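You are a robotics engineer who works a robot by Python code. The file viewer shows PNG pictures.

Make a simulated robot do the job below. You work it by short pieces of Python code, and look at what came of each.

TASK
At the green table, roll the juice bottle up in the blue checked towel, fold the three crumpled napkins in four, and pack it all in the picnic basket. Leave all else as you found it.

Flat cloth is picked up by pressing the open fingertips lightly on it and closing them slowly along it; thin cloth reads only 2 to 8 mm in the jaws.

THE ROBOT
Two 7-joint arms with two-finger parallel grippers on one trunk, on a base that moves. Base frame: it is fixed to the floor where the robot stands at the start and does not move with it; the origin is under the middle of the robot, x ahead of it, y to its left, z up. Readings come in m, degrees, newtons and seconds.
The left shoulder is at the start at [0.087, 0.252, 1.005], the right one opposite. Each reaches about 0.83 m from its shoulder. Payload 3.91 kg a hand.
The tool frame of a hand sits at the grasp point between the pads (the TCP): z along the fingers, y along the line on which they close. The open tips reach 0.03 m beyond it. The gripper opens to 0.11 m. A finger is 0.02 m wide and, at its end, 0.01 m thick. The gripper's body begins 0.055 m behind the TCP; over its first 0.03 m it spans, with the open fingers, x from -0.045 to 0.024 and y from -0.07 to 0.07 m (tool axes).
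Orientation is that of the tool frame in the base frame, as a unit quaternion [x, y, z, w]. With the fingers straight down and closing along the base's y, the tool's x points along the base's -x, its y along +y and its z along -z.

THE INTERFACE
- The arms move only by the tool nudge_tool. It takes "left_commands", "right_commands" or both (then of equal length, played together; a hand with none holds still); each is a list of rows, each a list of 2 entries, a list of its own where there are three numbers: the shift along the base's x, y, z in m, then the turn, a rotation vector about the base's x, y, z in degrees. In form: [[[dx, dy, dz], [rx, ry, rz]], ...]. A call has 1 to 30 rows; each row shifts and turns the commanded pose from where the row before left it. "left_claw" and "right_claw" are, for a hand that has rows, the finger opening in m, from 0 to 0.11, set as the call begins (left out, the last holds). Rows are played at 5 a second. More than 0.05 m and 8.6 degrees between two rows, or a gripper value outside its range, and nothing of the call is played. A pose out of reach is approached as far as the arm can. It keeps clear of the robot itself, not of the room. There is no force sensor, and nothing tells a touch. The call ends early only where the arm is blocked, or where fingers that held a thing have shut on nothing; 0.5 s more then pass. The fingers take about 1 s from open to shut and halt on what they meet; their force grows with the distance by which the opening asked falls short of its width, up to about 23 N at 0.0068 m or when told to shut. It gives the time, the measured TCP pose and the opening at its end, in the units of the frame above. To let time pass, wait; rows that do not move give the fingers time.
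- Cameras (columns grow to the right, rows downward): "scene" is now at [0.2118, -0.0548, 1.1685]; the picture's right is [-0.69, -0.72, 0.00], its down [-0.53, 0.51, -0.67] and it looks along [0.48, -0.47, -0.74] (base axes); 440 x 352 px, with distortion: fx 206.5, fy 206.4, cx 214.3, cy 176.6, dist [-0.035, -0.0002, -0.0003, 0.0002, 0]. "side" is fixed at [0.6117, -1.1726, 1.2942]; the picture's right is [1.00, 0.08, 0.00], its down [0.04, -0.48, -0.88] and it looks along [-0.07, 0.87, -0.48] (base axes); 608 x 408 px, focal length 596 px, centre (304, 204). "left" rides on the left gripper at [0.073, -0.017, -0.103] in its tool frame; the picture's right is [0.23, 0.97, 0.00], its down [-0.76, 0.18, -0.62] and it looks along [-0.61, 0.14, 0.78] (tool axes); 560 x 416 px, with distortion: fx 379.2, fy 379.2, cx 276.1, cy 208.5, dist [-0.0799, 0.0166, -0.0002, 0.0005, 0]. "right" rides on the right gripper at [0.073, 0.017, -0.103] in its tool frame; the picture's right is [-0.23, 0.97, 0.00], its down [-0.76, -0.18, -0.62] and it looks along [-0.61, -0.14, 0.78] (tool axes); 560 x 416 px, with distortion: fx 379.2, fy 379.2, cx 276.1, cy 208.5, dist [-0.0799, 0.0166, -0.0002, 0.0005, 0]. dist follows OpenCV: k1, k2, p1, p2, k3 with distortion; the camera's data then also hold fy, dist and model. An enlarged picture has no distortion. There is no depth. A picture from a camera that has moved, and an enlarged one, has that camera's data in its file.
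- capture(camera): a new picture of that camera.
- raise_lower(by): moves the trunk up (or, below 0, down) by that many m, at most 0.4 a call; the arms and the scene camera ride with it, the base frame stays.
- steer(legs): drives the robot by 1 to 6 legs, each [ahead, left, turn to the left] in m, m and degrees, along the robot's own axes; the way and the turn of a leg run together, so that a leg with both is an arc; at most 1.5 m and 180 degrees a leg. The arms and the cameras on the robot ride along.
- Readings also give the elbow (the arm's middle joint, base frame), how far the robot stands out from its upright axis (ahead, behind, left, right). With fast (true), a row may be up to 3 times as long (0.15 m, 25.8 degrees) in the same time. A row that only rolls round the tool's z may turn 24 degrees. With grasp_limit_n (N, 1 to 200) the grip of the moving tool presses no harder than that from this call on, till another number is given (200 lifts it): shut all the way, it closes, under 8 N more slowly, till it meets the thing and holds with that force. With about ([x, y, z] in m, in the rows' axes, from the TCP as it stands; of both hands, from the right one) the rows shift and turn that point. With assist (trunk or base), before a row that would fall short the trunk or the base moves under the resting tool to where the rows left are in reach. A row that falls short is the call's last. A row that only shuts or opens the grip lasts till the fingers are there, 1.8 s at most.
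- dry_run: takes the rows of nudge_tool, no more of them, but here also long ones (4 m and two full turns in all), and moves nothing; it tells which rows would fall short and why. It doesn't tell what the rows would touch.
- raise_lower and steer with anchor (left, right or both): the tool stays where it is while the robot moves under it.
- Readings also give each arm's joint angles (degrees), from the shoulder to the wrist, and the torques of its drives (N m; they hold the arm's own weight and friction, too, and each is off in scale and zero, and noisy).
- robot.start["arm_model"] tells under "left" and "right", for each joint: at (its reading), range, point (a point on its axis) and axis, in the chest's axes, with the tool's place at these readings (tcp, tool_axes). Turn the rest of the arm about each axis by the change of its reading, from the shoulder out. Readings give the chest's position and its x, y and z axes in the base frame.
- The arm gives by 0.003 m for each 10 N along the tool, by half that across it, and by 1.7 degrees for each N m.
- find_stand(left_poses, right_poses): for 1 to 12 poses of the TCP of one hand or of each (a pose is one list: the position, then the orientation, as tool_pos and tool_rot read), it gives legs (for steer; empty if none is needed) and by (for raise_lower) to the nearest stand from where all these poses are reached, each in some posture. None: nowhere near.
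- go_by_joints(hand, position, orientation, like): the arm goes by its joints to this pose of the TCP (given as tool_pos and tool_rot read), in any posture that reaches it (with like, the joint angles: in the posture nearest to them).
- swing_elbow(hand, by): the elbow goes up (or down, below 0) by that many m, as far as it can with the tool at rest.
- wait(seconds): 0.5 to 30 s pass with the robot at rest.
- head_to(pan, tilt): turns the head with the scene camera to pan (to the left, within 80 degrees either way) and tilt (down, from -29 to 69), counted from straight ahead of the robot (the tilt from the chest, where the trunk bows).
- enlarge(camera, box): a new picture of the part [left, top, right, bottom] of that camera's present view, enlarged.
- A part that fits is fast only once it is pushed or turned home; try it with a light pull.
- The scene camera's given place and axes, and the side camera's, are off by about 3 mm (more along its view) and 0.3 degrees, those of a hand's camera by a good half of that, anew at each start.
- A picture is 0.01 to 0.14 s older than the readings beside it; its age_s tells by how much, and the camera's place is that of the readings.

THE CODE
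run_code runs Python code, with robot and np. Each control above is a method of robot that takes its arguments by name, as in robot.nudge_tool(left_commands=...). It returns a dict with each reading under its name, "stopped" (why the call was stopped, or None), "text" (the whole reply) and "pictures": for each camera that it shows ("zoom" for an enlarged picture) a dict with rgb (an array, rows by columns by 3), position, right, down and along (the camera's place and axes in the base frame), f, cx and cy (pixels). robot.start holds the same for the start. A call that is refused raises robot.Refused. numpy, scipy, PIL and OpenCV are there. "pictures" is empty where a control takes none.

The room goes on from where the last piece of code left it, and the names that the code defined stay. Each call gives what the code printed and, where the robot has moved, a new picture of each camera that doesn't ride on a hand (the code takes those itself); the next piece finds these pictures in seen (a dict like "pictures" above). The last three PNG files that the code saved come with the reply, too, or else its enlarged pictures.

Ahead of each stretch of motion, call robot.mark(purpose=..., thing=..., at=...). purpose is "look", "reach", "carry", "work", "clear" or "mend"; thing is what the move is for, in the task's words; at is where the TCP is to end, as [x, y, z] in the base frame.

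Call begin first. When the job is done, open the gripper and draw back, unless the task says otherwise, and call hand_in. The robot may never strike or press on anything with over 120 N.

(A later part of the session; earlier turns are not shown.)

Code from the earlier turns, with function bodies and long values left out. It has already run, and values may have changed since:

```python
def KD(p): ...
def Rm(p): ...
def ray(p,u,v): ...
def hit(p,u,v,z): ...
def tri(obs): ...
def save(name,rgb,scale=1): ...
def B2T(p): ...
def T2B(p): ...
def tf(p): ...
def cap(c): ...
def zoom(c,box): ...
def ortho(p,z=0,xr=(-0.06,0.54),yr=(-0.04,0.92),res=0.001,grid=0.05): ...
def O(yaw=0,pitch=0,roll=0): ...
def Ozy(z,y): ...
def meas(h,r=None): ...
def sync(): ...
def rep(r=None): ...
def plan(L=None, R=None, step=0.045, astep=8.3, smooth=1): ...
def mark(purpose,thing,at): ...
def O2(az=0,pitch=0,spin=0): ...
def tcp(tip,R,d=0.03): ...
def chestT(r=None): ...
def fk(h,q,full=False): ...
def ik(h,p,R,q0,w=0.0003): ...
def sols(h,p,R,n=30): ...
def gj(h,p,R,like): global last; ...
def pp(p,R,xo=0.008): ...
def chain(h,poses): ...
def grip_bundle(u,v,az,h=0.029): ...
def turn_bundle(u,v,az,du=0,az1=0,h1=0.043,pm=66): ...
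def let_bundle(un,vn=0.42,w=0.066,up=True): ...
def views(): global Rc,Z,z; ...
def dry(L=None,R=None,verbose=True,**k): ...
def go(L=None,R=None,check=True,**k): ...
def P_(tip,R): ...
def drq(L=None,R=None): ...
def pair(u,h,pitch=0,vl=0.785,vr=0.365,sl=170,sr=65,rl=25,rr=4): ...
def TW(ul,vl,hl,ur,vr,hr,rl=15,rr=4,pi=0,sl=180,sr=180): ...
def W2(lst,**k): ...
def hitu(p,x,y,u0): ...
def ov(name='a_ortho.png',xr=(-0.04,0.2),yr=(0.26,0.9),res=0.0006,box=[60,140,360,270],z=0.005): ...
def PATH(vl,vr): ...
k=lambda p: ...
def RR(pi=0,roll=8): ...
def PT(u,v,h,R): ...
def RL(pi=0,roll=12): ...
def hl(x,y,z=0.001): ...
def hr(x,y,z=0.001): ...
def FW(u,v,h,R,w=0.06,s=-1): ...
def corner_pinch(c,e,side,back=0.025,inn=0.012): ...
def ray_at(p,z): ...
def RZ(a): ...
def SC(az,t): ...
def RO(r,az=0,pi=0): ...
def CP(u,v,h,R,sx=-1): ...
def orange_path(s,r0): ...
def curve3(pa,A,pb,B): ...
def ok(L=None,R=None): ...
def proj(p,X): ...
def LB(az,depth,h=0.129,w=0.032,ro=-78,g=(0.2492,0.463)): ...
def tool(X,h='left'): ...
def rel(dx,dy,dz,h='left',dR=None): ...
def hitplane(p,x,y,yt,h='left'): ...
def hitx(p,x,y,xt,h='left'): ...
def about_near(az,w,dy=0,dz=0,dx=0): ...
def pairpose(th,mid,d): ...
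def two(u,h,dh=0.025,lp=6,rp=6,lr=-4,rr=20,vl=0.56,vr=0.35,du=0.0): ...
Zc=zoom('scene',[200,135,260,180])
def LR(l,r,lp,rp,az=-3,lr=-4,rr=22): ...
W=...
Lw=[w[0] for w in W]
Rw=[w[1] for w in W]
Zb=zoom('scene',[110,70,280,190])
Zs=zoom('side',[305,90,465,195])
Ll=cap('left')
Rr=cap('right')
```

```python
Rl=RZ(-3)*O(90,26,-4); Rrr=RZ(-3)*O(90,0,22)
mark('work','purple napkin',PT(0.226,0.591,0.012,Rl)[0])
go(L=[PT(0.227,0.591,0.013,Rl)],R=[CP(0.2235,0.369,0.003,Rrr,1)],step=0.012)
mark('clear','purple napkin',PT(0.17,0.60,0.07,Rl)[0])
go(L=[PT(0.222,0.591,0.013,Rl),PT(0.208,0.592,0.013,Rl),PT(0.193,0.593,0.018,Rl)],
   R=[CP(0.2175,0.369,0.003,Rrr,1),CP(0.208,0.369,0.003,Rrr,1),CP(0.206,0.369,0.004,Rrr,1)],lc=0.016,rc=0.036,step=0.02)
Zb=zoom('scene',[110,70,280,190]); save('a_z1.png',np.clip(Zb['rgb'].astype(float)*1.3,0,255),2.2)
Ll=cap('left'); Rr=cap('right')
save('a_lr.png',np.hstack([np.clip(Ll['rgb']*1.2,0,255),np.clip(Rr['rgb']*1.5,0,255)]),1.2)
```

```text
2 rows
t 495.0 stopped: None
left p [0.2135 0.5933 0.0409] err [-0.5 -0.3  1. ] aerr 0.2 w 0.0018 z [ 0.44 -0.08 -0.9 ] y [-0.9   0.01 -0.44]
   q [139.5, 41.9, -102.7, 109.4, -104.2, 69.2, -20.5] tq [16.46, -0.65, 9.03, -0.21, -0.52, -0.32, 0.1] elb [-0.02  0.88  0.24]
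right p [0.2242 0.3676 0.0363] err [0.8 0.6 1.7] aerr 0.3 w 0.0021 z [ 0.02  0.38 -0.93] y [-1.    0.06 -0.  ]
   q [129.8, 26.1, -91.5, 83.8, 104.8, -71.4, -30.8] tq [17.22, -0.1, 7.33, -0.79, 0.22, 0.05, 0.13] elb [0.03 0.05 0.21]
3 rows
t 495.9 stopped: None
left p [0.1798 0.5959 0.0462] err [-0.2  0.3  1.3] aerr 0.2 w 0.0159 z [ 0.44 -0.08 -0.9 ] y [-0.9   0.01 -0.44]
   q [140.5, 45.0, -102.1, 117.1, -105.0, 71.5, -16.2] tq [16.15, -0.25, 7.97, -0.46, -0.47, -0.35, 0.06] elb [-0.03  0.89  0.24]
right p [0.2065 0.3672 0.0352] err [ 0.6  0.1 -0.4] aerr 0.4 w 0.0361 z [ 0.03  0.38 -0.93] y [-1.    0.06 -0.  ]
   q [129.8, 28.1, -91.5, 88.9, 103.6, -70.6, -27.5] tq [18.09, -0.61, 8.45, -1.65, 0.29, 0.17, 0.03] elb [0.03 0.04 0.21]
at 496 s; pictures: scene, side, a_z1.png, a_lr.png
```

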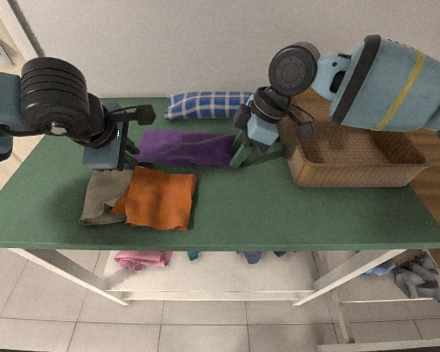

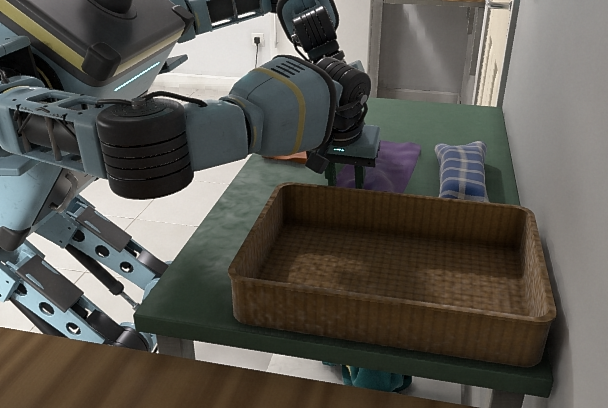

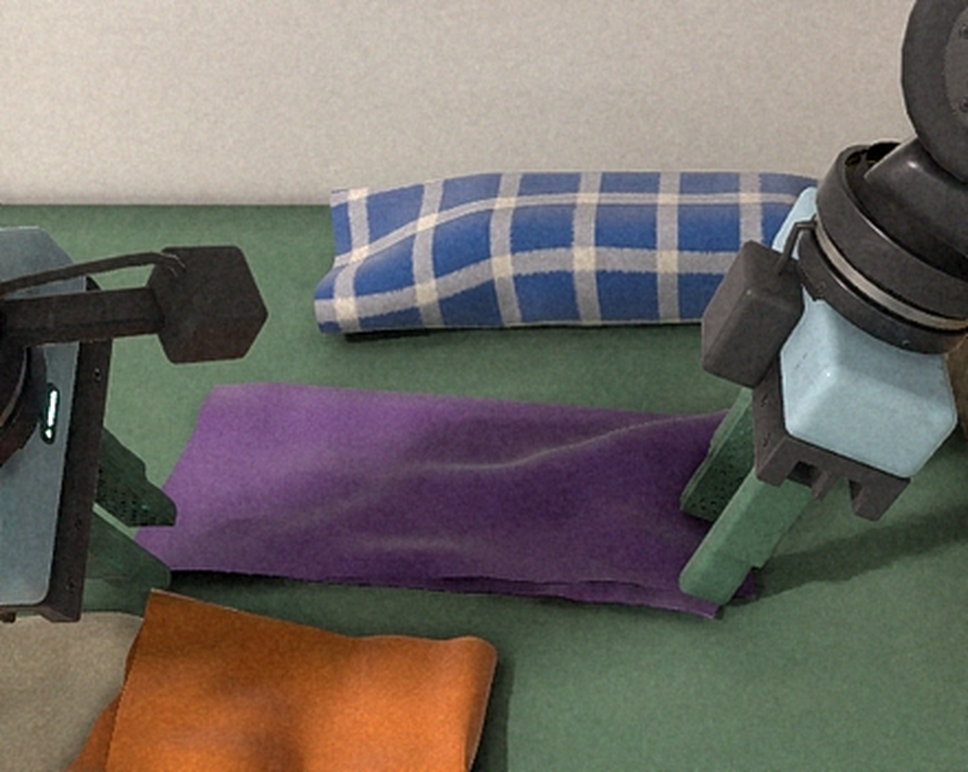

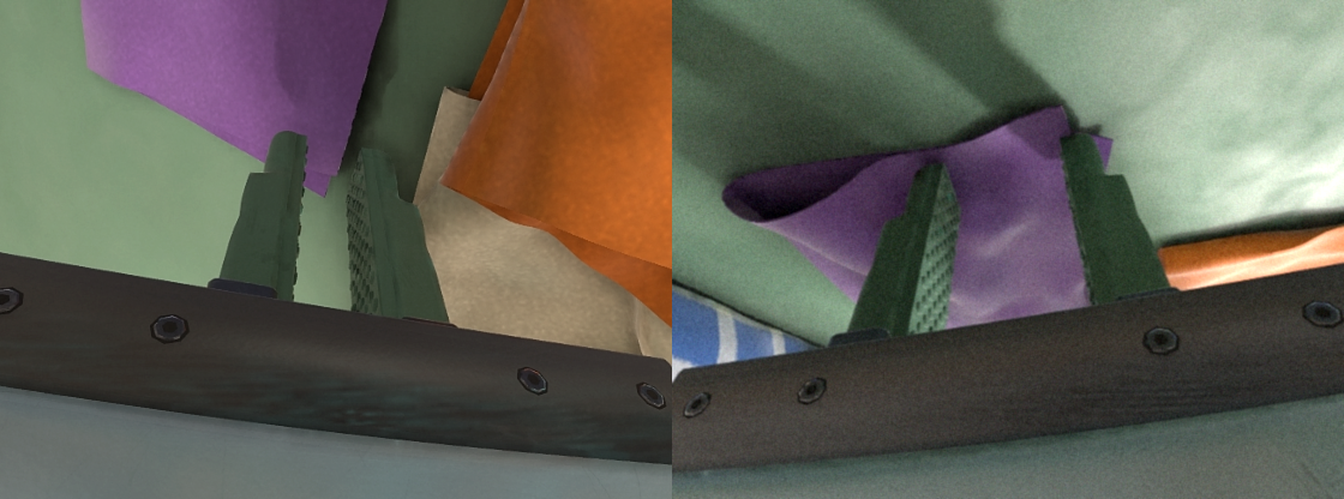

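```python
RP=RZ(-4)*O(90,0,0)
Lw=[PT(0.195,0.585,0.05,RZ(-3)*O(90,22,-4)),PT(0.22,0.50,0.08,RZ(-4)*O(90,10,-4)),PT(0.243,0.40,0.055,RZ(-4)*O(90,0,-3))]
Rw=[PT(0.20,0.36,0.05,O(90,3,22)),PT(0.15,0.27,0.14,O(90,5,22)),PT(0.10,0.17,0.17,O(90,5,20))]
print(ok(Lw+[PT(0.243,0.373,0.0,RP)],Rw+[Rw[-1]]))
mark('reach','purple napkin',PT(0.243,0.375,0.003,RP)[0])
go(L=Lw,R=Rw,lc=0.046,rc=0.03)
Zb=zoom('scene',[120,90,270,190]); save('a_z1.png',np.clip(Zb['rgb'].astype(float)*1.3,0,255),2.2)
Ll=cap('left'); save('a_l.png',np.clip(Ll['rgb']*1.2,0,255),1.6)
```

```text
True
9 rows
t 498.2 stopped: None
left p [0.2427 0.401  0.085 ] err [-0.4 -0.6  0. ] aerr 0.3 w 0.0458 z [-0.   -0.05 -1.  ] y [-1.    0.07  0.  ]
   q [138.2, -0.2, -95.8, 55.2, -74.4, 90.2, -39.2] tq [20.78, 2.22, 6.13, -0.76, -0.29, -0.28, 0.16] elb [0.04 0.64 0.25]
right p [0.0982 0.1602 0.1981] err [0.8 0.4 0. ] aerr 0.2 w 0.0301 z [ 0.09  0.34 -0.94] y [-1.    0.03 -0.08]
   q [147.0, 62.4, -82.1, 109.8, 117.8, -92.5, -35.4] tq [12.04, -3.41, 7.5, -3.31, 0.18, 0.17, 0.08] elb [-0.11 -0.11  0.25]
at 498 s; pictures: scene, side, a_z1.png, a_l.png
```

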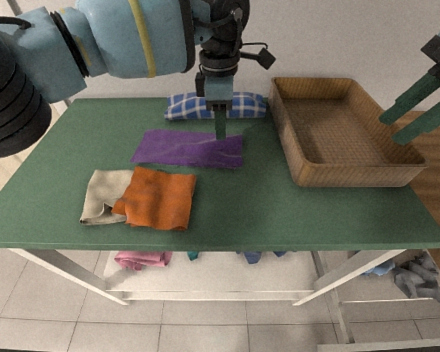

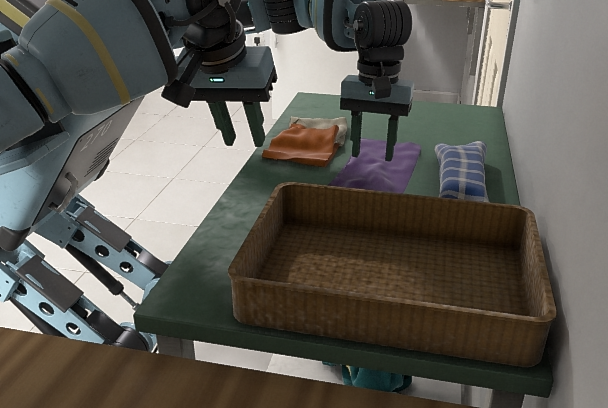

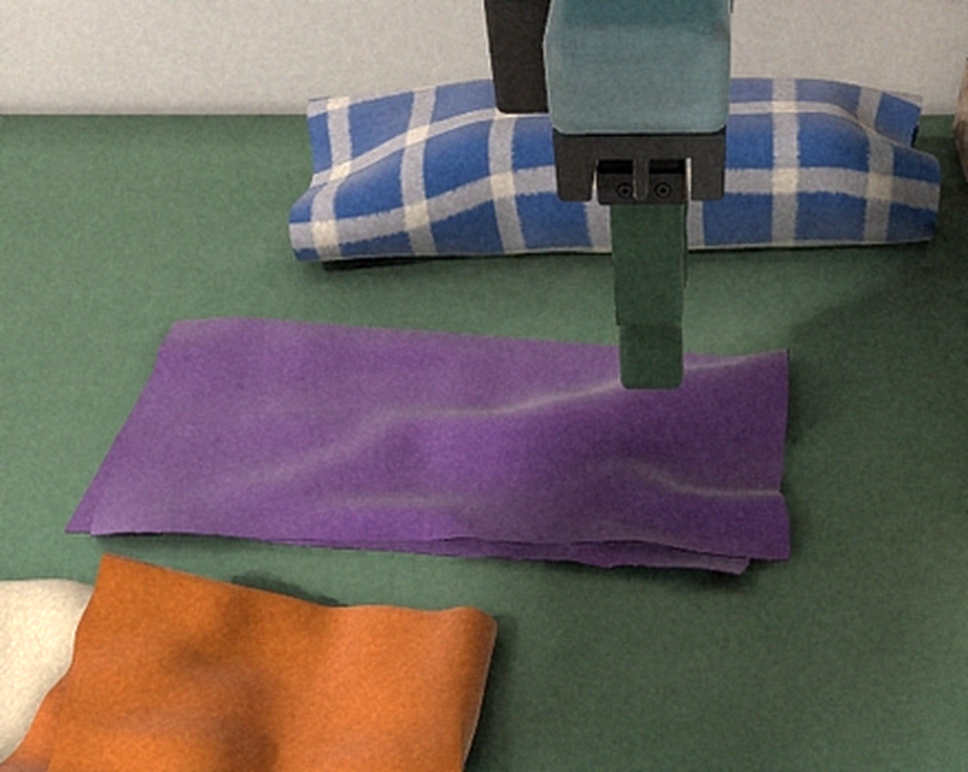

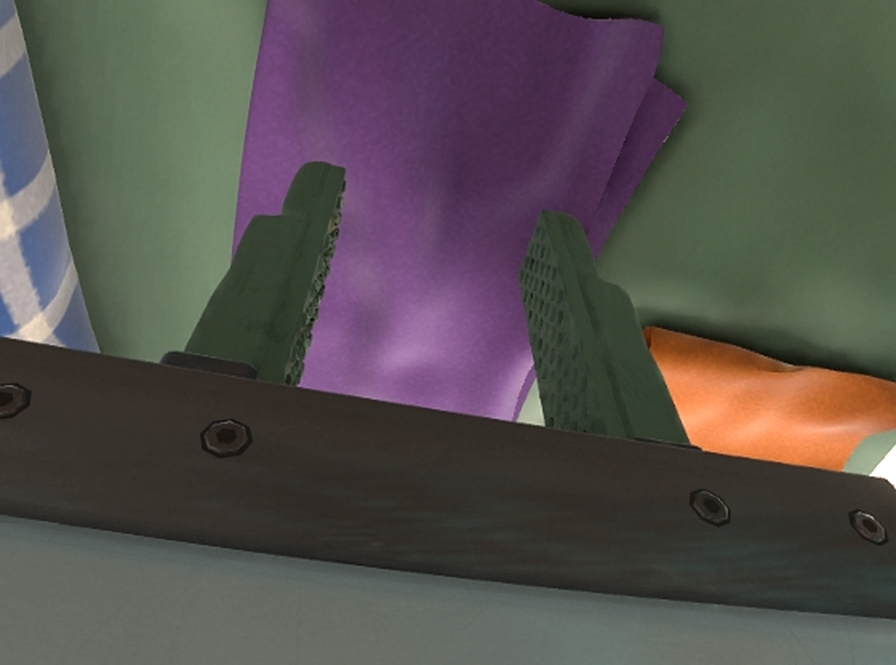

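```python
for nm,x,y,z in [('top corner',663,28,0.005),('top edge',585,18,0.003),('top edge',540,2,0.003),('bot corner',686,102,0.004),('bot edge',655,80,0.003),('near top',600,215,0.003),('near bot',600,255,0.002),('far',268,5,0.01),('far',235,240,0.008)]: print(nm,hit(Ll,x/1.6,y/1.6,z).round(4))
for nm,x,y,z in [('TL far',173,322,0.008),('C',64,531,0.002),('B',92,533,0.004),('far R',788,350,0.012),('A',789,557,0.005),('D',743,574,0.004),('midR',783,490,0.004)]: print(nm,hit(Zb,x/2.2,y/2.2,z).round(4))
```

```text
top corner [0.1849 0.35   0.005 ]
top edge [0.2075 0.3516 0.003 ]
top edge [0.2212 0.3497 0.003 ]
bot corner [0.1701 0.3691 0.004 ]
bot edge [0.1816 0.3647 0.003 ]
near top [0.185  0.4104 0.003 ]
near bot [0.1799 0.4257 0.002 ]
far [0.2955 0.361  0.01  ]
far [0.3068 0.4359 0.008 ]
TL far [0.3064 0.6042 0.008 ]
C [0.1929 0.6206 0.002 ]
B [0.19   0.6092 0.004 ]
far R [0.2837 0.3532 0.012 ]
A [0.1779 0.3611 0.005 ]
D [0.1708 0.3776 0.004 ]
midR [0.2125 0.3603 0.004 ]
at 498 s; pictures: none, as the robot has not moved
```

```python
go(L=[PT(0.233,0.376,0.018,RP),PT(0.232,0.375,-0.0003,RP)],step=[0.025,0.012])
go(L=[None,None,None,None,None],lc=0.0,grasp_limit_n=7.5)
Ll=cap('left'); save('a_l.png',np.clip(Ll['rgb']*1.3,0,255),1.6)
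Zb=zoom('scene',[180,100,270,180]); save('a_z1.png',np.clip(Zb['rgb'].astype(float)*1.3,0,255),1.8)
```

```text
4 rows
t 499.4 stopped: None
left p [0.232  0.3754 0.0312] err [0.  0.4 1.5] aerr 0.2 w 0.0458 z [ 0. -0. -1.] y [-1.    0.07 -0.  ]
   q [134.0, -4.4, -98.7, 54.6, -77.5, 87.2, -36.2] tq [18.31, 1.57, 5.59, -0.45, -0.28, -0.39, 0.05] elb [0.04 0.62 0.23]
right p [0.0977 0.1605 0.1983] err [0.3 0.8 0.2] aerr 0.2 w 0.0301 z [ 0.08  0.34 -0.94] y [-1.    0.03 -0.08]
   q [146.9, 62.3, -82.1, 109.8, 117.8, -92.5, -35.3] tq [11.76, -2.75, 7.44, -2.73, 0.19, 0.3, 0.03] elb [-0.11 -0.11  0.25]
5 rows
t 503.2 stopped: None
left p [0.2314 0.375  0.0314] err [-0.6 -0.   1.7] aerr 0.1 w 0.0106 z [ 0. -0. -1.] y [-1.    0.07 -0.  ]
   q [134.1, -4.3, -98.8, 55.0, -77.6, 87.2, -35.8] tq [19.52, 2.54, 5.81, -0.42, -0.26, -0.02, 0.18] elb [0.04 0.62 0.23]
right p [0.0979 0.1604 0.1981] err [0.5 0.6 0. ] aerr 0.2 w 0.0301 z [ 0.08  0.34 -0.94] y [-1.    0.03 -0.08]
   q [146.9, 62.3, -82.1, 109.8, 117.8, -92.5, -35.3] tq [12.37, -3.23, 7.75, -2.71, 0.19, 0.27, 0.07] elb [-0.11 -0.11  0.25]
at 503 s; pictures: scene, side, a_l.png, a_z1.png
```

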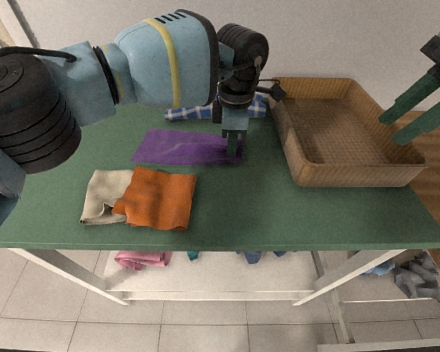

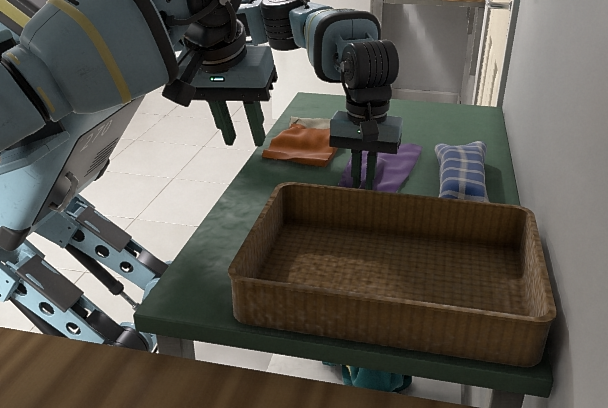

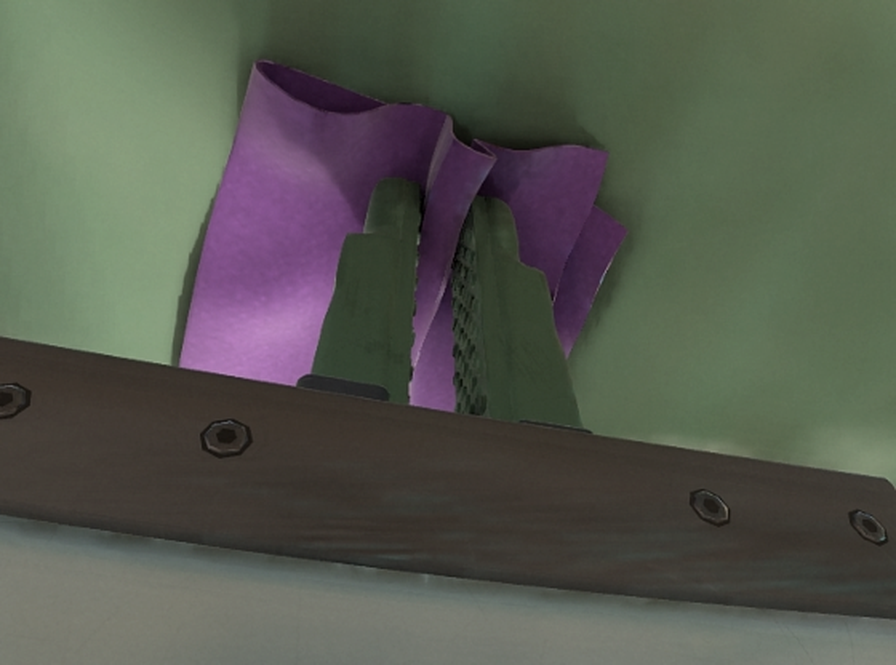

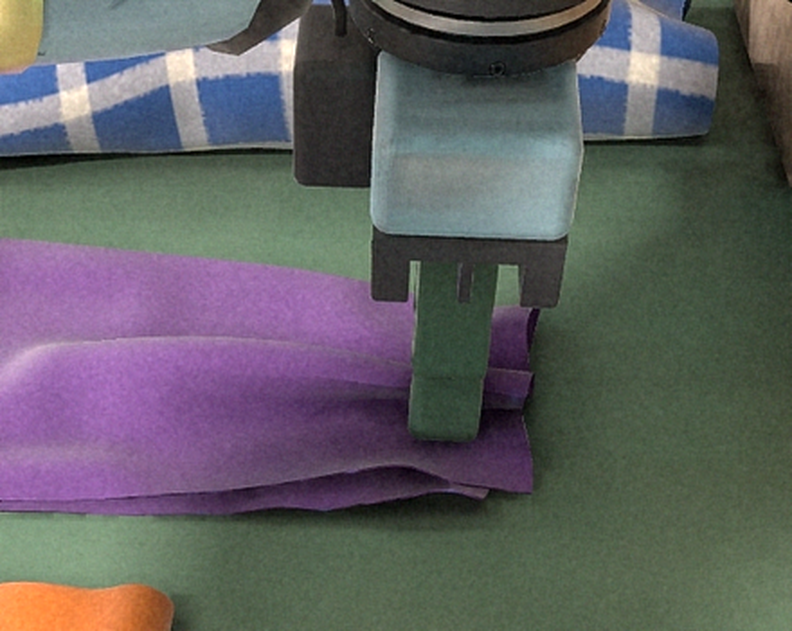

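```python
def F2(v,h,ro): return PT(0.232+(v-0.375)*0.075,v,h,RO(ro,-4))
mark('work','purple napkin',F2(0.565,0.035,-66)[0])
go(L=[None,F2(0.376,0.008,-2)],lc=0.0,grasp_limit_n=22,step=0.02,quiet=True)
go(L=[F2(0.384,0.035,-14),F2(0.41,0.07,-33),F2(0.45,0.092,-52),F2(0.48,0.092,-62)],step=0.03)
Ll=cap('left'); save('a_l.png',np.clip(Ll['rgb']*1.3,0,255),1.4)
Zb=zoom('scene',[110,80,250,190]); save('a_z1.png',np.clip(Zb['rgb'].astype(float)*1.3,0,255),2)
Zs=zoom('side',[320,90,450,195]); save('a_z2.png',np.clip(Zs['rgb'].astype(float)*1.6,0,255),1.4)
```

```text
10 rows
t 506.8 stopped: None
left p [0.2418 0.5069 0.107 ] err [0.1 0.5 0.9] aerr 0.2 w 0.0094 z [-0.06 -0.88 -0.47] y [-1.    0.07 -0.  ]
   q [114.0, 35.1, -68.4, 78.1, -51.0, 66.1, -60.2] tq [19.71, 1.03, 7.47, 2.35, 0.33, -0.6, 0.2] elb [0.   0.84 0.14]
right p [0.098  0.1602 0.198 ] err [ 0.6  0.4 -0.1] aerr 0.2 w 0.0301 z [ 0.08  0.34 -0.94] y [-1.    0.03 -0.08]
   q [147.1, 62.3, -82.0, 109.8, 117.9, -92.6, -35.2] tq [12.03, -3.89, 7.49, -2.89, 0.17, 0.24, 0.04] elb [-0.11 -0.11  0.25]
at 507 s; pictures: scene, side, a_l.png, a_z1.png, a_z2.png
```

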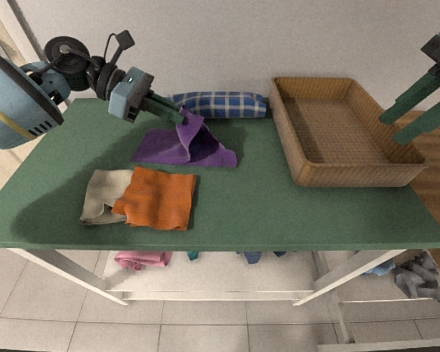

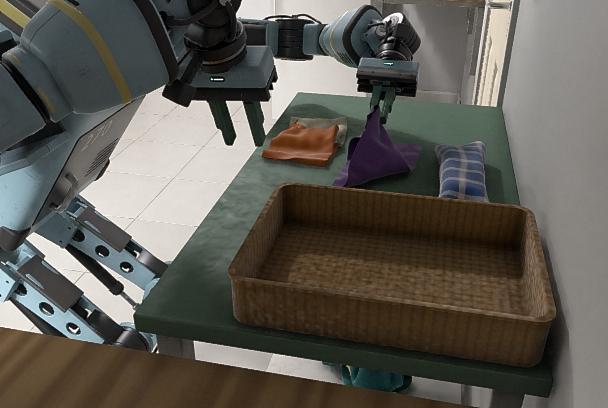

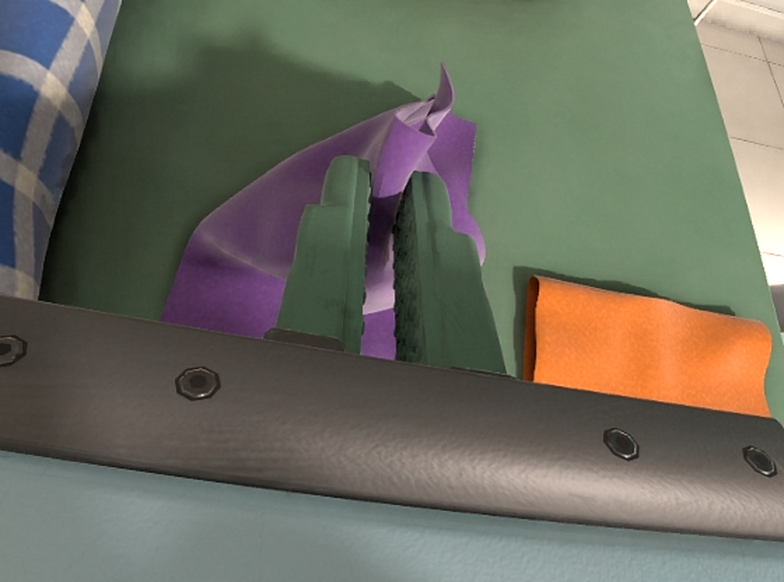

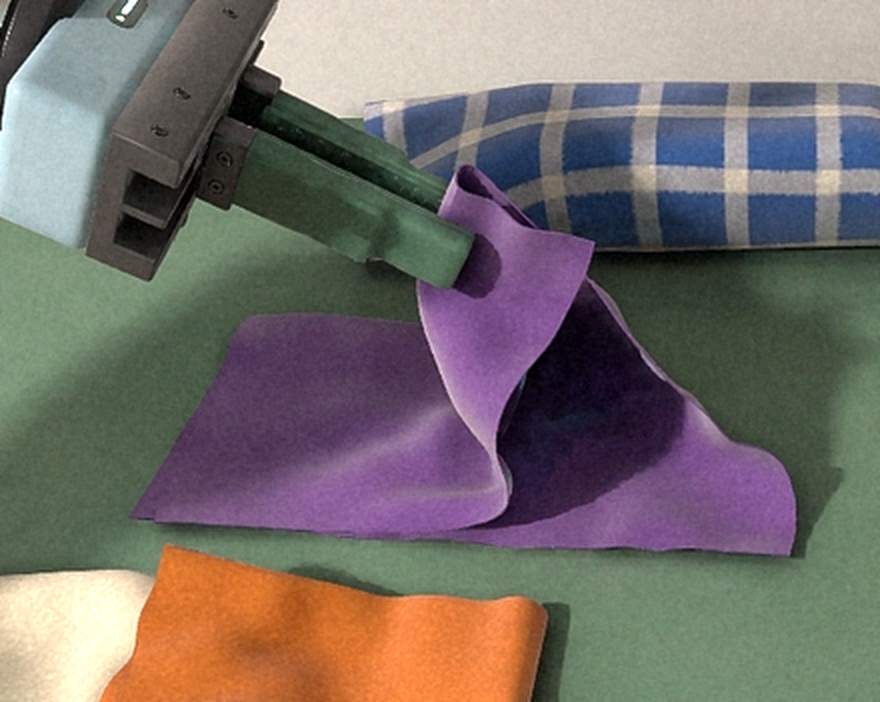

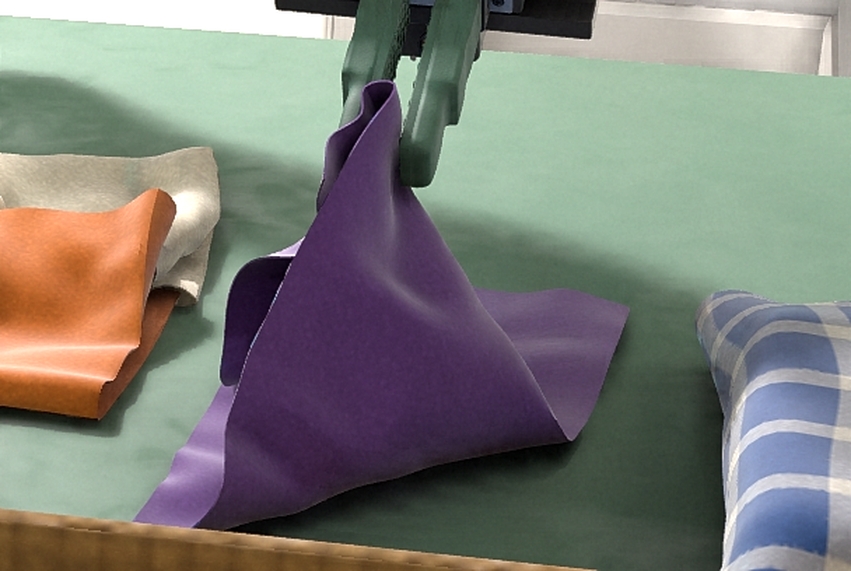

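```python
mark('mend','purple napkin',F2(0.374,0.004,0)[0])
go(L=[F2(0.45,0.088,-50),F2(0.41,0.066,-31),F2(0.383,0.033,-12),F2(0.373,0.006,0)],step=0.03,quiet=True)
go(L=[F2(0.373,0.004,0),F2(0.376,0.012,0),F2(0.386,0.02,0)],lc=0.054,step=0.02)
Ll=cap('left'); save('a_l.png',np.clip(Ll['rgb']*1.3,0,255),1.6)
Zb=zoom('scene',[120,90,270,190]); save('a_z1.png',np.clip(Zb['rgb'].astype(float)*1.3,0,255),2.2)
```

```text
3 rows
t 510.4 stopped: None
left p [0.233  0.3858 0.0505] err [ 0.2 -0.2  0.5] aerr 0.2 w 0.0536 z [ 0.  0. -1.] y [-1.    0.07 -0.  ]
   q [135.9, -2.8, -98.0, 56.0, -76.8, 88.9, -36.1] tq [20.34, 2.7, 6.9, -0.49, -0.22, -0.17, 0.22] elb [0.04 0.63 0.24]
right p [0.0981 0.1603 0.1979] err [ 0.7  0.5 -0.2] aerr 0.2 w 0.0301 z [ 0.08  0.34 -0.94] y [-1.    0.03 -0.08]
   q [146.9, 62.3, -82.1, 109.8, 117.8, -92.5, -35.3] tq [12.39, -3.47, 7.37, -2.82, 0.17, 0.25, 0.1] elb [-0.11 -0.11  0.25]
at 510 s; pictures: scene, side, a_l.png, a_z1.png
```

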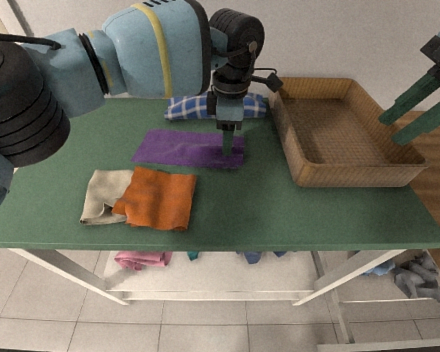

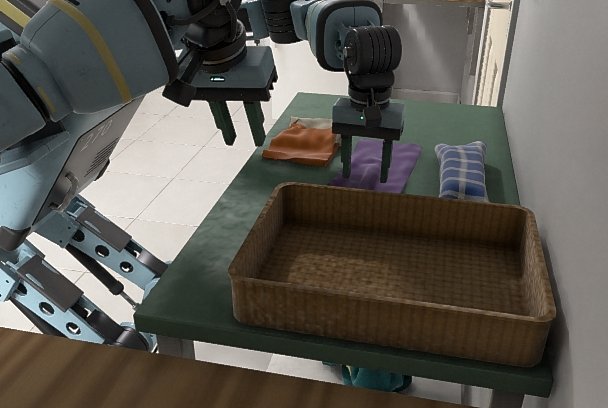

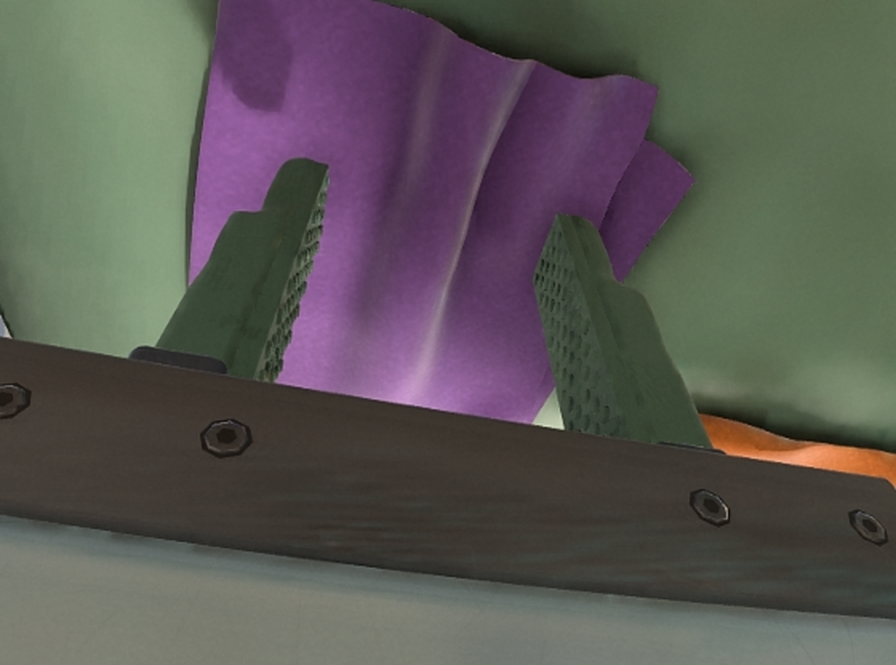

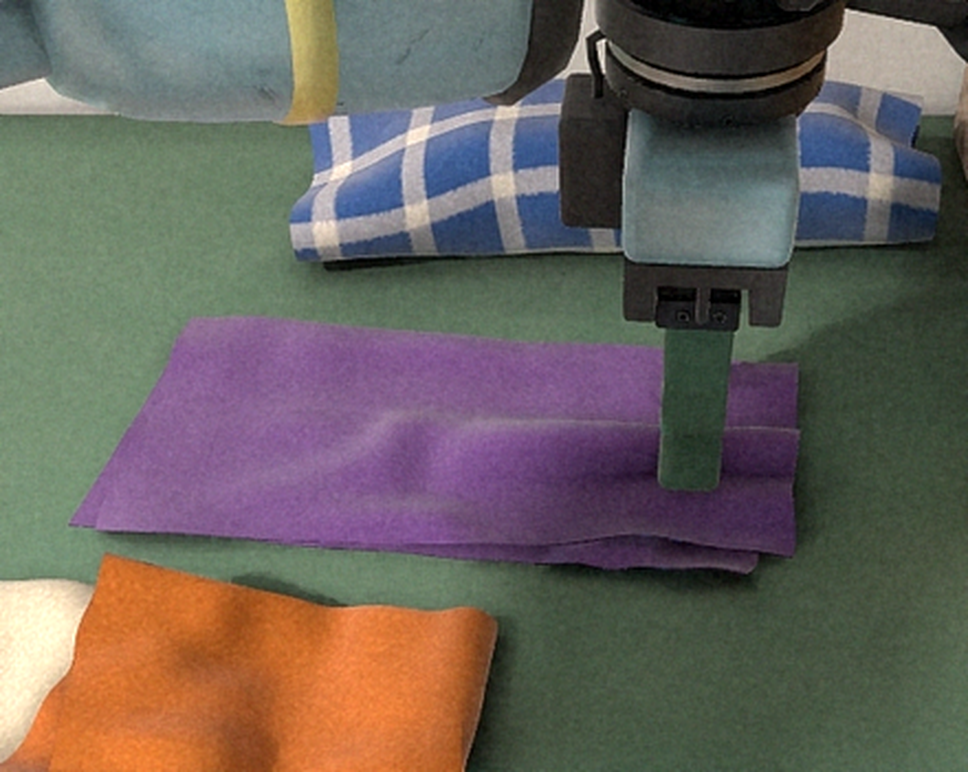

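```python
old=dict(Ll); old['position']=np.array(Ll['position'])+np.array([0.2314-0.233,0.375-0.3858,0.0314-0.0505])
for nm,x,y,z in [('top corner',606,153,0.007),('bot corner',627,228,0.005),('fold end',258,62,0.01),('bot edge',597,207,0.003)]: print('then',nm,hit(old,x/1.6,y/1.6,z).round(4))
for nm,x,y,z in [('top corner',657,88,0.005),('bot corner',693,178,0.005),('bot edge',645,141,0.003),('top near edge',600,225,0.003),('bot near edge',628,280,0.002),('far',218,5,0.008),('far',190,280,0.008),('ridge end',533,60,0.008),('edge',440,22,0.003)]: print('now',nm,hit(Ll,x/1.6,y/1.6,z).round(4))
```

```text
then top corner [0.1989 0.347  0.007 ]
then bot corner [0.187 0.365 0.005]
then fold end [0.274  0.3388 0.01  ]
then bot edge [0.1953 0.3618 0.003 ]
now top corner [0.1862 0.3471 0.005 ]
now bot corner [0.1681 0.3677 0.005 ]
now bot edge [0.1836 0.3609 0.003 ]
now top near edge [0.1875 0.3865 0.003 ]
now bot near edge [0.1728 0.4034 0.002 ]
now far [0.2896 0.3447 0.008 ]
now far [0.3019 0.4206 0.008 ]
now ridge end [0.2181 0.3454 0.008 ]
now edge [0.2404 0.3418 0.003 ]
at 510 s; pictures: none, as the robot has not moved
```

```python
mark('reach','purple napkin',PT(0.228,0.384,0.0,RP)[0])
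go(L=[PT(0.228,0.384,0.008,RP),PT(0.228,0.384,-0.0012,RP)],lc=0.057,step=0.012,quiet=True)
go(L=[None],lc=0.0,grasp_limit_n=7.5)
Ll=cap('left'); save('a_l0.png',np.clip(Ll['rgb']*1.3,0,255)[:260,100:460],2.2)
go(L=[None,None],lc=0.0,grasp_limit_n=30)
mark('work','purple napkin',PT(0.229,0.39,0.03,RO(-10,-4))[0])
go(L=[PT(0.228,0.385,0.012,RO(-2,-4)),PT(0.229,0.39,0.032,RO(-10,-4))],step=0.012)
Ll=cap('left'); save('a_l.png',np.clip(Ll['rgb']*1.3,0,255)[:260,100:460],2.2)
Zs=zoom('side',[320,120,430,200]); save('a_z2.png',np.clip(Zs['rgb'].astype(float)*1.6,0,255),1.4)
```

```text
1 rows
t 516.0 stopped: None
left p [0.2283 0.3841 0.0314] err [0.3 0.1 2.6] aerr 0.4 w 0.003 z [ 0. -0. -1.] y [-1.    0.06 -0.  ]
   q [134.2, -2.1, -98.6, 58.3, -77.9, 86.9, -34.4] tq [17.74, 2.39, 5.71, 0.37, -0.24, -0.18, 0.1] elb [0.05 0.63 0.23]
right p [0.0978 0.1605 0.1982] err [0.4 0.7 0.1] aerr 0.2 w 0.0301 z [ 0.08  0.34 -0.94] y [-1.    0.03 -0.08]
   q [146.9, 62.3, -82.1, 109.8, 117.8, -92.5, -35.3] tq [12.09, -3.53, 7.72, -2.7, 0.14, 0.24, 0.06] elb [-0.11 -0.11  0.25]
2 rows
t 516.5 stopped: None
left p [0.2283 0.384  0.0315] err [0.3 0.  2.7] aerr 0.2 w 0.0028 z [ 0.  0. -1.] y [-1.    0.07 -0.  ]
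   q [134.3, -2.3, -98.6, 58.2, -78.0, 87.0, -34.7] tq [17.41, 2.08, 5.49, -0.74, -0.18, -0.24, 0.09] elb [0.05 0.63 0.23]
right p [0.0978 0.1604 0.1981] err [0.4 0.6 0. ] aerr 0.2 w 0.0301 z [ 0.08  0.34 -0.94] y [-1.    0.03 -0.08]
   q [146.9, 62.3, -82.1, 109.8, 117.8, -92.5, -35.3] tq [12.35, -3.56, 7.64, -2.91, 0.18, 0.31, 0.08] elb [-0.11 -0.11  0.25]
4 rows
t 517.8 stopped: None
left p [0.2297 0.396  0.062 ] err [0.4 0.8 0.5] aerr 0.2 w 0.0028 z [-0.02 -0.17 -0.99] y [-1.    0.07  0.  ]
   q [134.6, 5.1, -93.4, 64.1, -74.9, 83.7, -35.4] tq [20.92, 1.84, 7.22, -0.22, -0.13, -0.21, 0.09] elb [0.05 0.68 0.24]
right p [0.0981 0.1606 0.1981] err [0.7 0.8 0. ] aerr 0.2 w 0.0301 z [ 0.08  0.34 -0.94] y [-1.    0.03 -0.08]
   q [146.9, 62.3, -82.1, 109.8, 117.8, -92.5, -35.3] tq [12.22, -3.23, 7.38, -3.04, 0.16, 0.22, 0.02] elb [-0.11 -0.11  0.25]
at 518 s; pictures: scene, side, a_l0.png, a_l.png, a_z2.png
```

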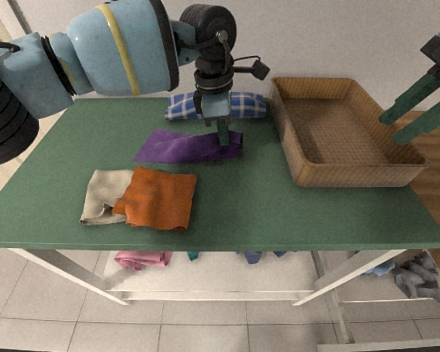

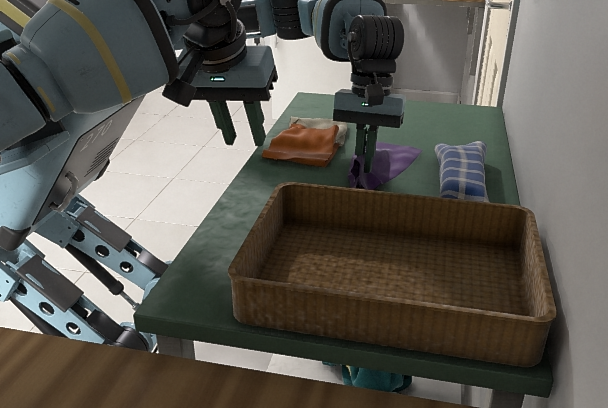

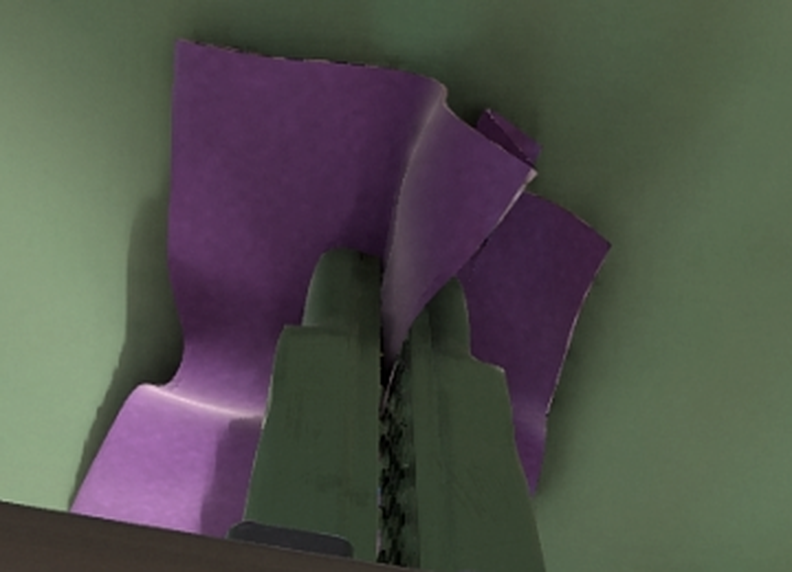

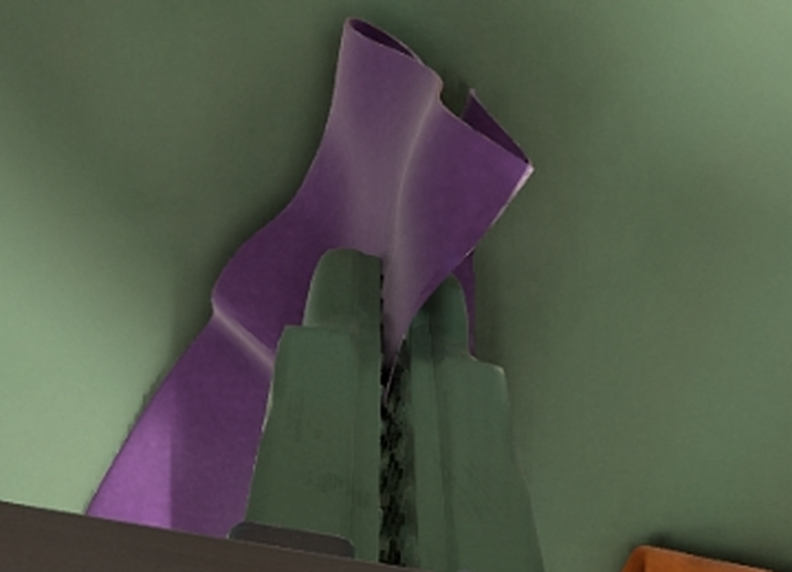

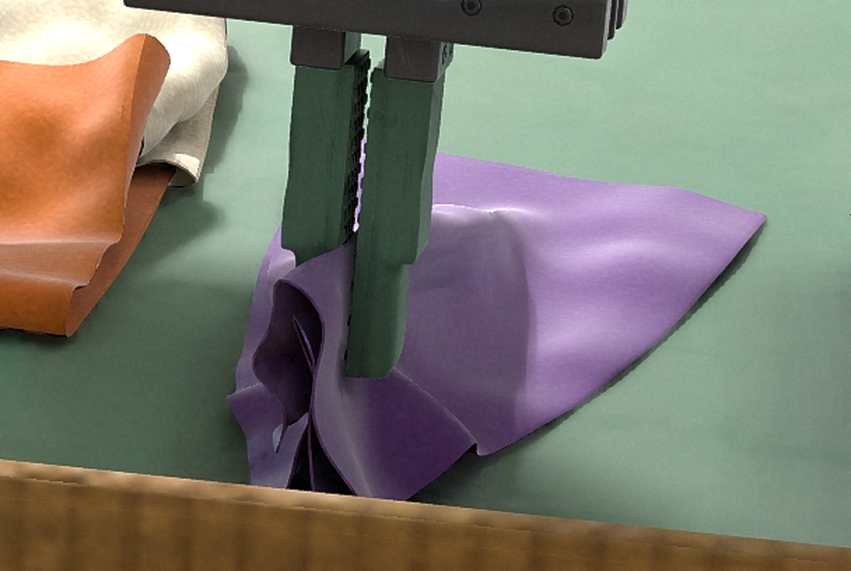

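```python
def F2(v,h,ro): return PT(0.228+(v-0.384)*0.075,v,h,RO(ro,-4))
mark('work','purple napkin',F2(0.56,0.035,-68)[0])
go(L=[F2(0.412,0.064,-30),F2(0.448,0.087,-50),F2(0.485,0.088,-63),F2(0.515,0.072,-70)],step=0.025)
Ll=cap('left'); save('a_l.png',np.clip(Ll['rgb']*1.3,0,255),1.4)
Zb=zoom('scene',[110,80,250,190]); save('a_z1.png',np.clip(Zb['rgb'].astype(float)*1.3,0,255),2)
Zs=zoom('side',[320,90,450,195]); save('a_z2.png',np.clip(Zs['rgb'].astype(float)*1.6,0,255),1.4)
```

```text
10 rows
t 520.3 stopped: None
left p [0.2399 0.5436 0.0831] err [0.1 0.5 0.8] aerr 0.3 w 0.0028 z [-0.06 -0.94 -0.35] y [-1.    0.07 -0.  ]
   q [106.6, 39.2, -64.1, 77.5, -44.6, 66.5, -69.3] tq [19.36, 2.12, 7.95, 3.66, 0.38, -0.52, 0.17] elb [-0.02  0.87  0.11]
right p [0.098  0.1602 0.198 ] err [ 0.6  0.4 -0.1] aerr 0.2 w 0.0301 z [ 0.08  0.34 -0.94] y [-1.    0.03 -0.08]
   q [147.2, 62.3, -81.9, 109.7, 118.0, -92.7, -35.2] tq [12.36, -3.94, 7.4, -3.03, 0.19, 0.26, 0.06] elb [-0.11 -0.11  0.25]
at 520 s; pictures: scene, side, a_l.png, a_z1.png, a_z2.png
```

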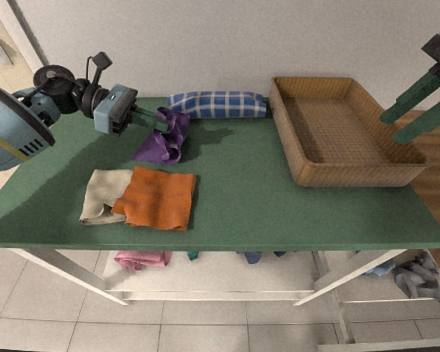

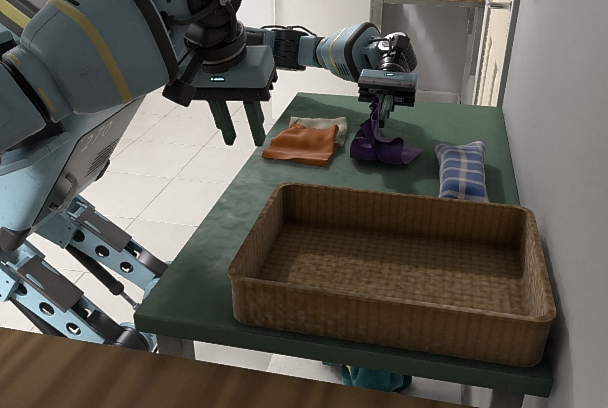

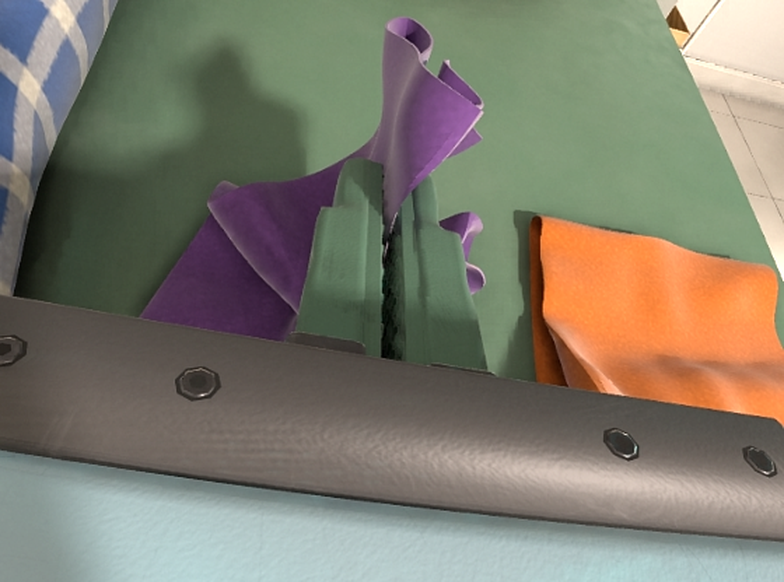

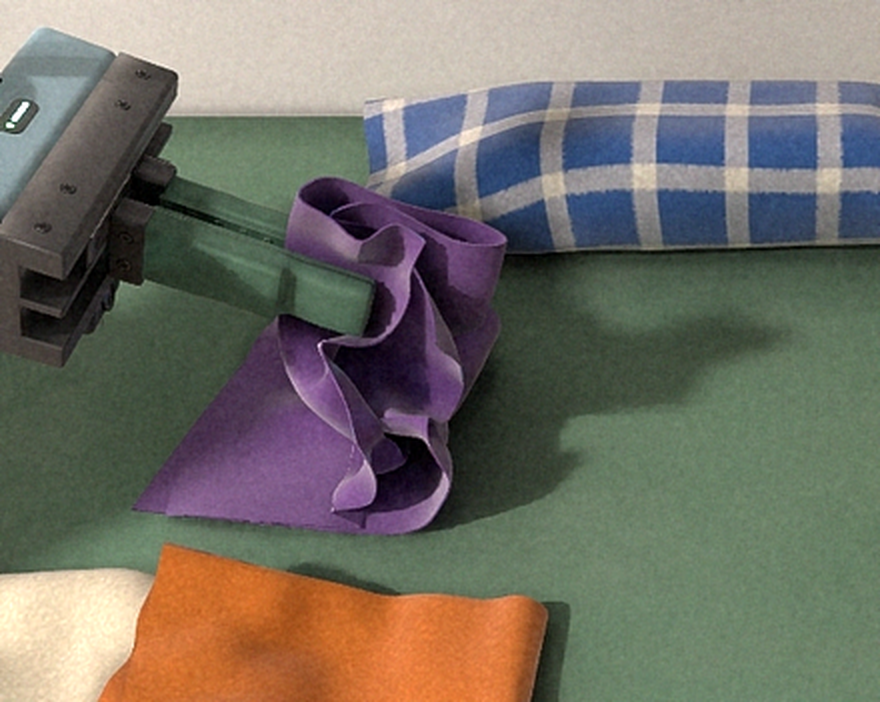

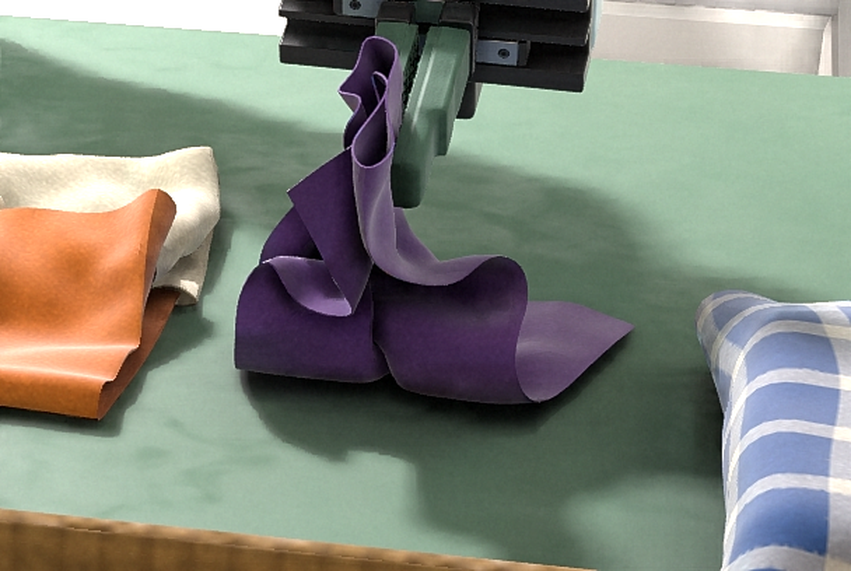

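```python
print('near apex',tri([(Zb,450/2,480/2),(Zs,237/1.4,330/1.4)]), hit(Zb,410/2,533/2,0.002).round(4))
print('far apex',hit(Zs,540/1.4,400/1.4,0.008).round(4),hit(Ll,212/1.4,200/1.4,0.015).round(4))
print('C',hit(Zb,132/2,510/2,0.002).round(4),'far left',hit(Zs,634/1.4,327/1.4,0.004).round(4))
print('F',tri([(Zb,505/2,240/2),(Zs,372/1.4,168/1.4),(Ll,402/1.4,17/1.4)]))
print('D',tri([(Zb,460/2,385/2),(Zs,287/1.4,193/1.4)]))
```

```text
near apex (array([0.1935, 0.4983, 0.0252]), array([0.0017, 0.0017])) [0.1874 0.5145 0.002 ]
far apex [0.2991 0.5042 0.008 ] [0.297  0.4762 0.015 ]
C [0.199  0.6196 0.002 ] far left [0.3278 0.5838 0.004 ]
F (array([0.2383, 0.4726, 0.0985]), array([0.0059, 0.0016, 0.0051]))
D (array([0.2039, 0.4938, 0.0706]), array([0.0104, 0.0104]))
at 520 s; pictures: none, as the robot has not moved
```

```python
Rf=RO(-76,-7)
go(L=[PT(0.243,0.54,0.057,RO(-74,-6)),PT(0.247,0.56,0.044,Rf)],step=0.015,quiet=True)
Zb=zoom('scene',[110,80,250,190]); save('a_z0.png',np.clip(Zb['rgb'].astype(float)*1.3,0,255),1.6)
mark('clear','purple napkin',PT(0.25,0.64,0.07,Rf)[0])
go(L=[PT(0.248,0.568,0.043,Rf),PT(0.251,0.595,0.045,Rf),PT(0.254,0.635,0.062,RO(-68,-7))],lc=0.03,step=0.045)
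Ll=cap('left'); save('a_l.png',np.clip(Ll['rgb']*1.3,0,255),1.4)
Zb=zoom('scene',[110,90,230,185]); save('a_z1.png',np.clip(Zb['rgb'].astype(float)*1.3,0,255),2)
```

```text
3 rows
t 523.1 stopped: None
left p [0.2574 0.6635 0.0741] err [-0.   0.9  0.9] aerr 0.1 w 0.0297 z [-0.11 -0.92 -0.38] y [-0.99  0.12 -0.  ]
   q [108.2, 42.1, -62.3, 59.3, -41.8, 87.3, -81.6] tq [19.13, 3.59, 7.02, 3.56, 0.65, -0.41, 0.15] elb [-0.03  0.88  0.12]
right p [0.098  0.1603 0.1979] err [ 0.6  0.5 -0.2] aerr 0.2 w 0.0301 z [ 0.08  0.34 -0.94] y [-1.    0.03 -0.08]
   q [146.9, 62.3, -82.1, 109.8, 117.8, -92.5, -35.3] tq [13.06, -3.43, 7.64, -3.01, 0.18, 0.22, 0.03] elb [-0.11 -0.11  0.25]
at 523 s; pictures: scene, side, a_z0.png, a_l.png, a_z1.png
```

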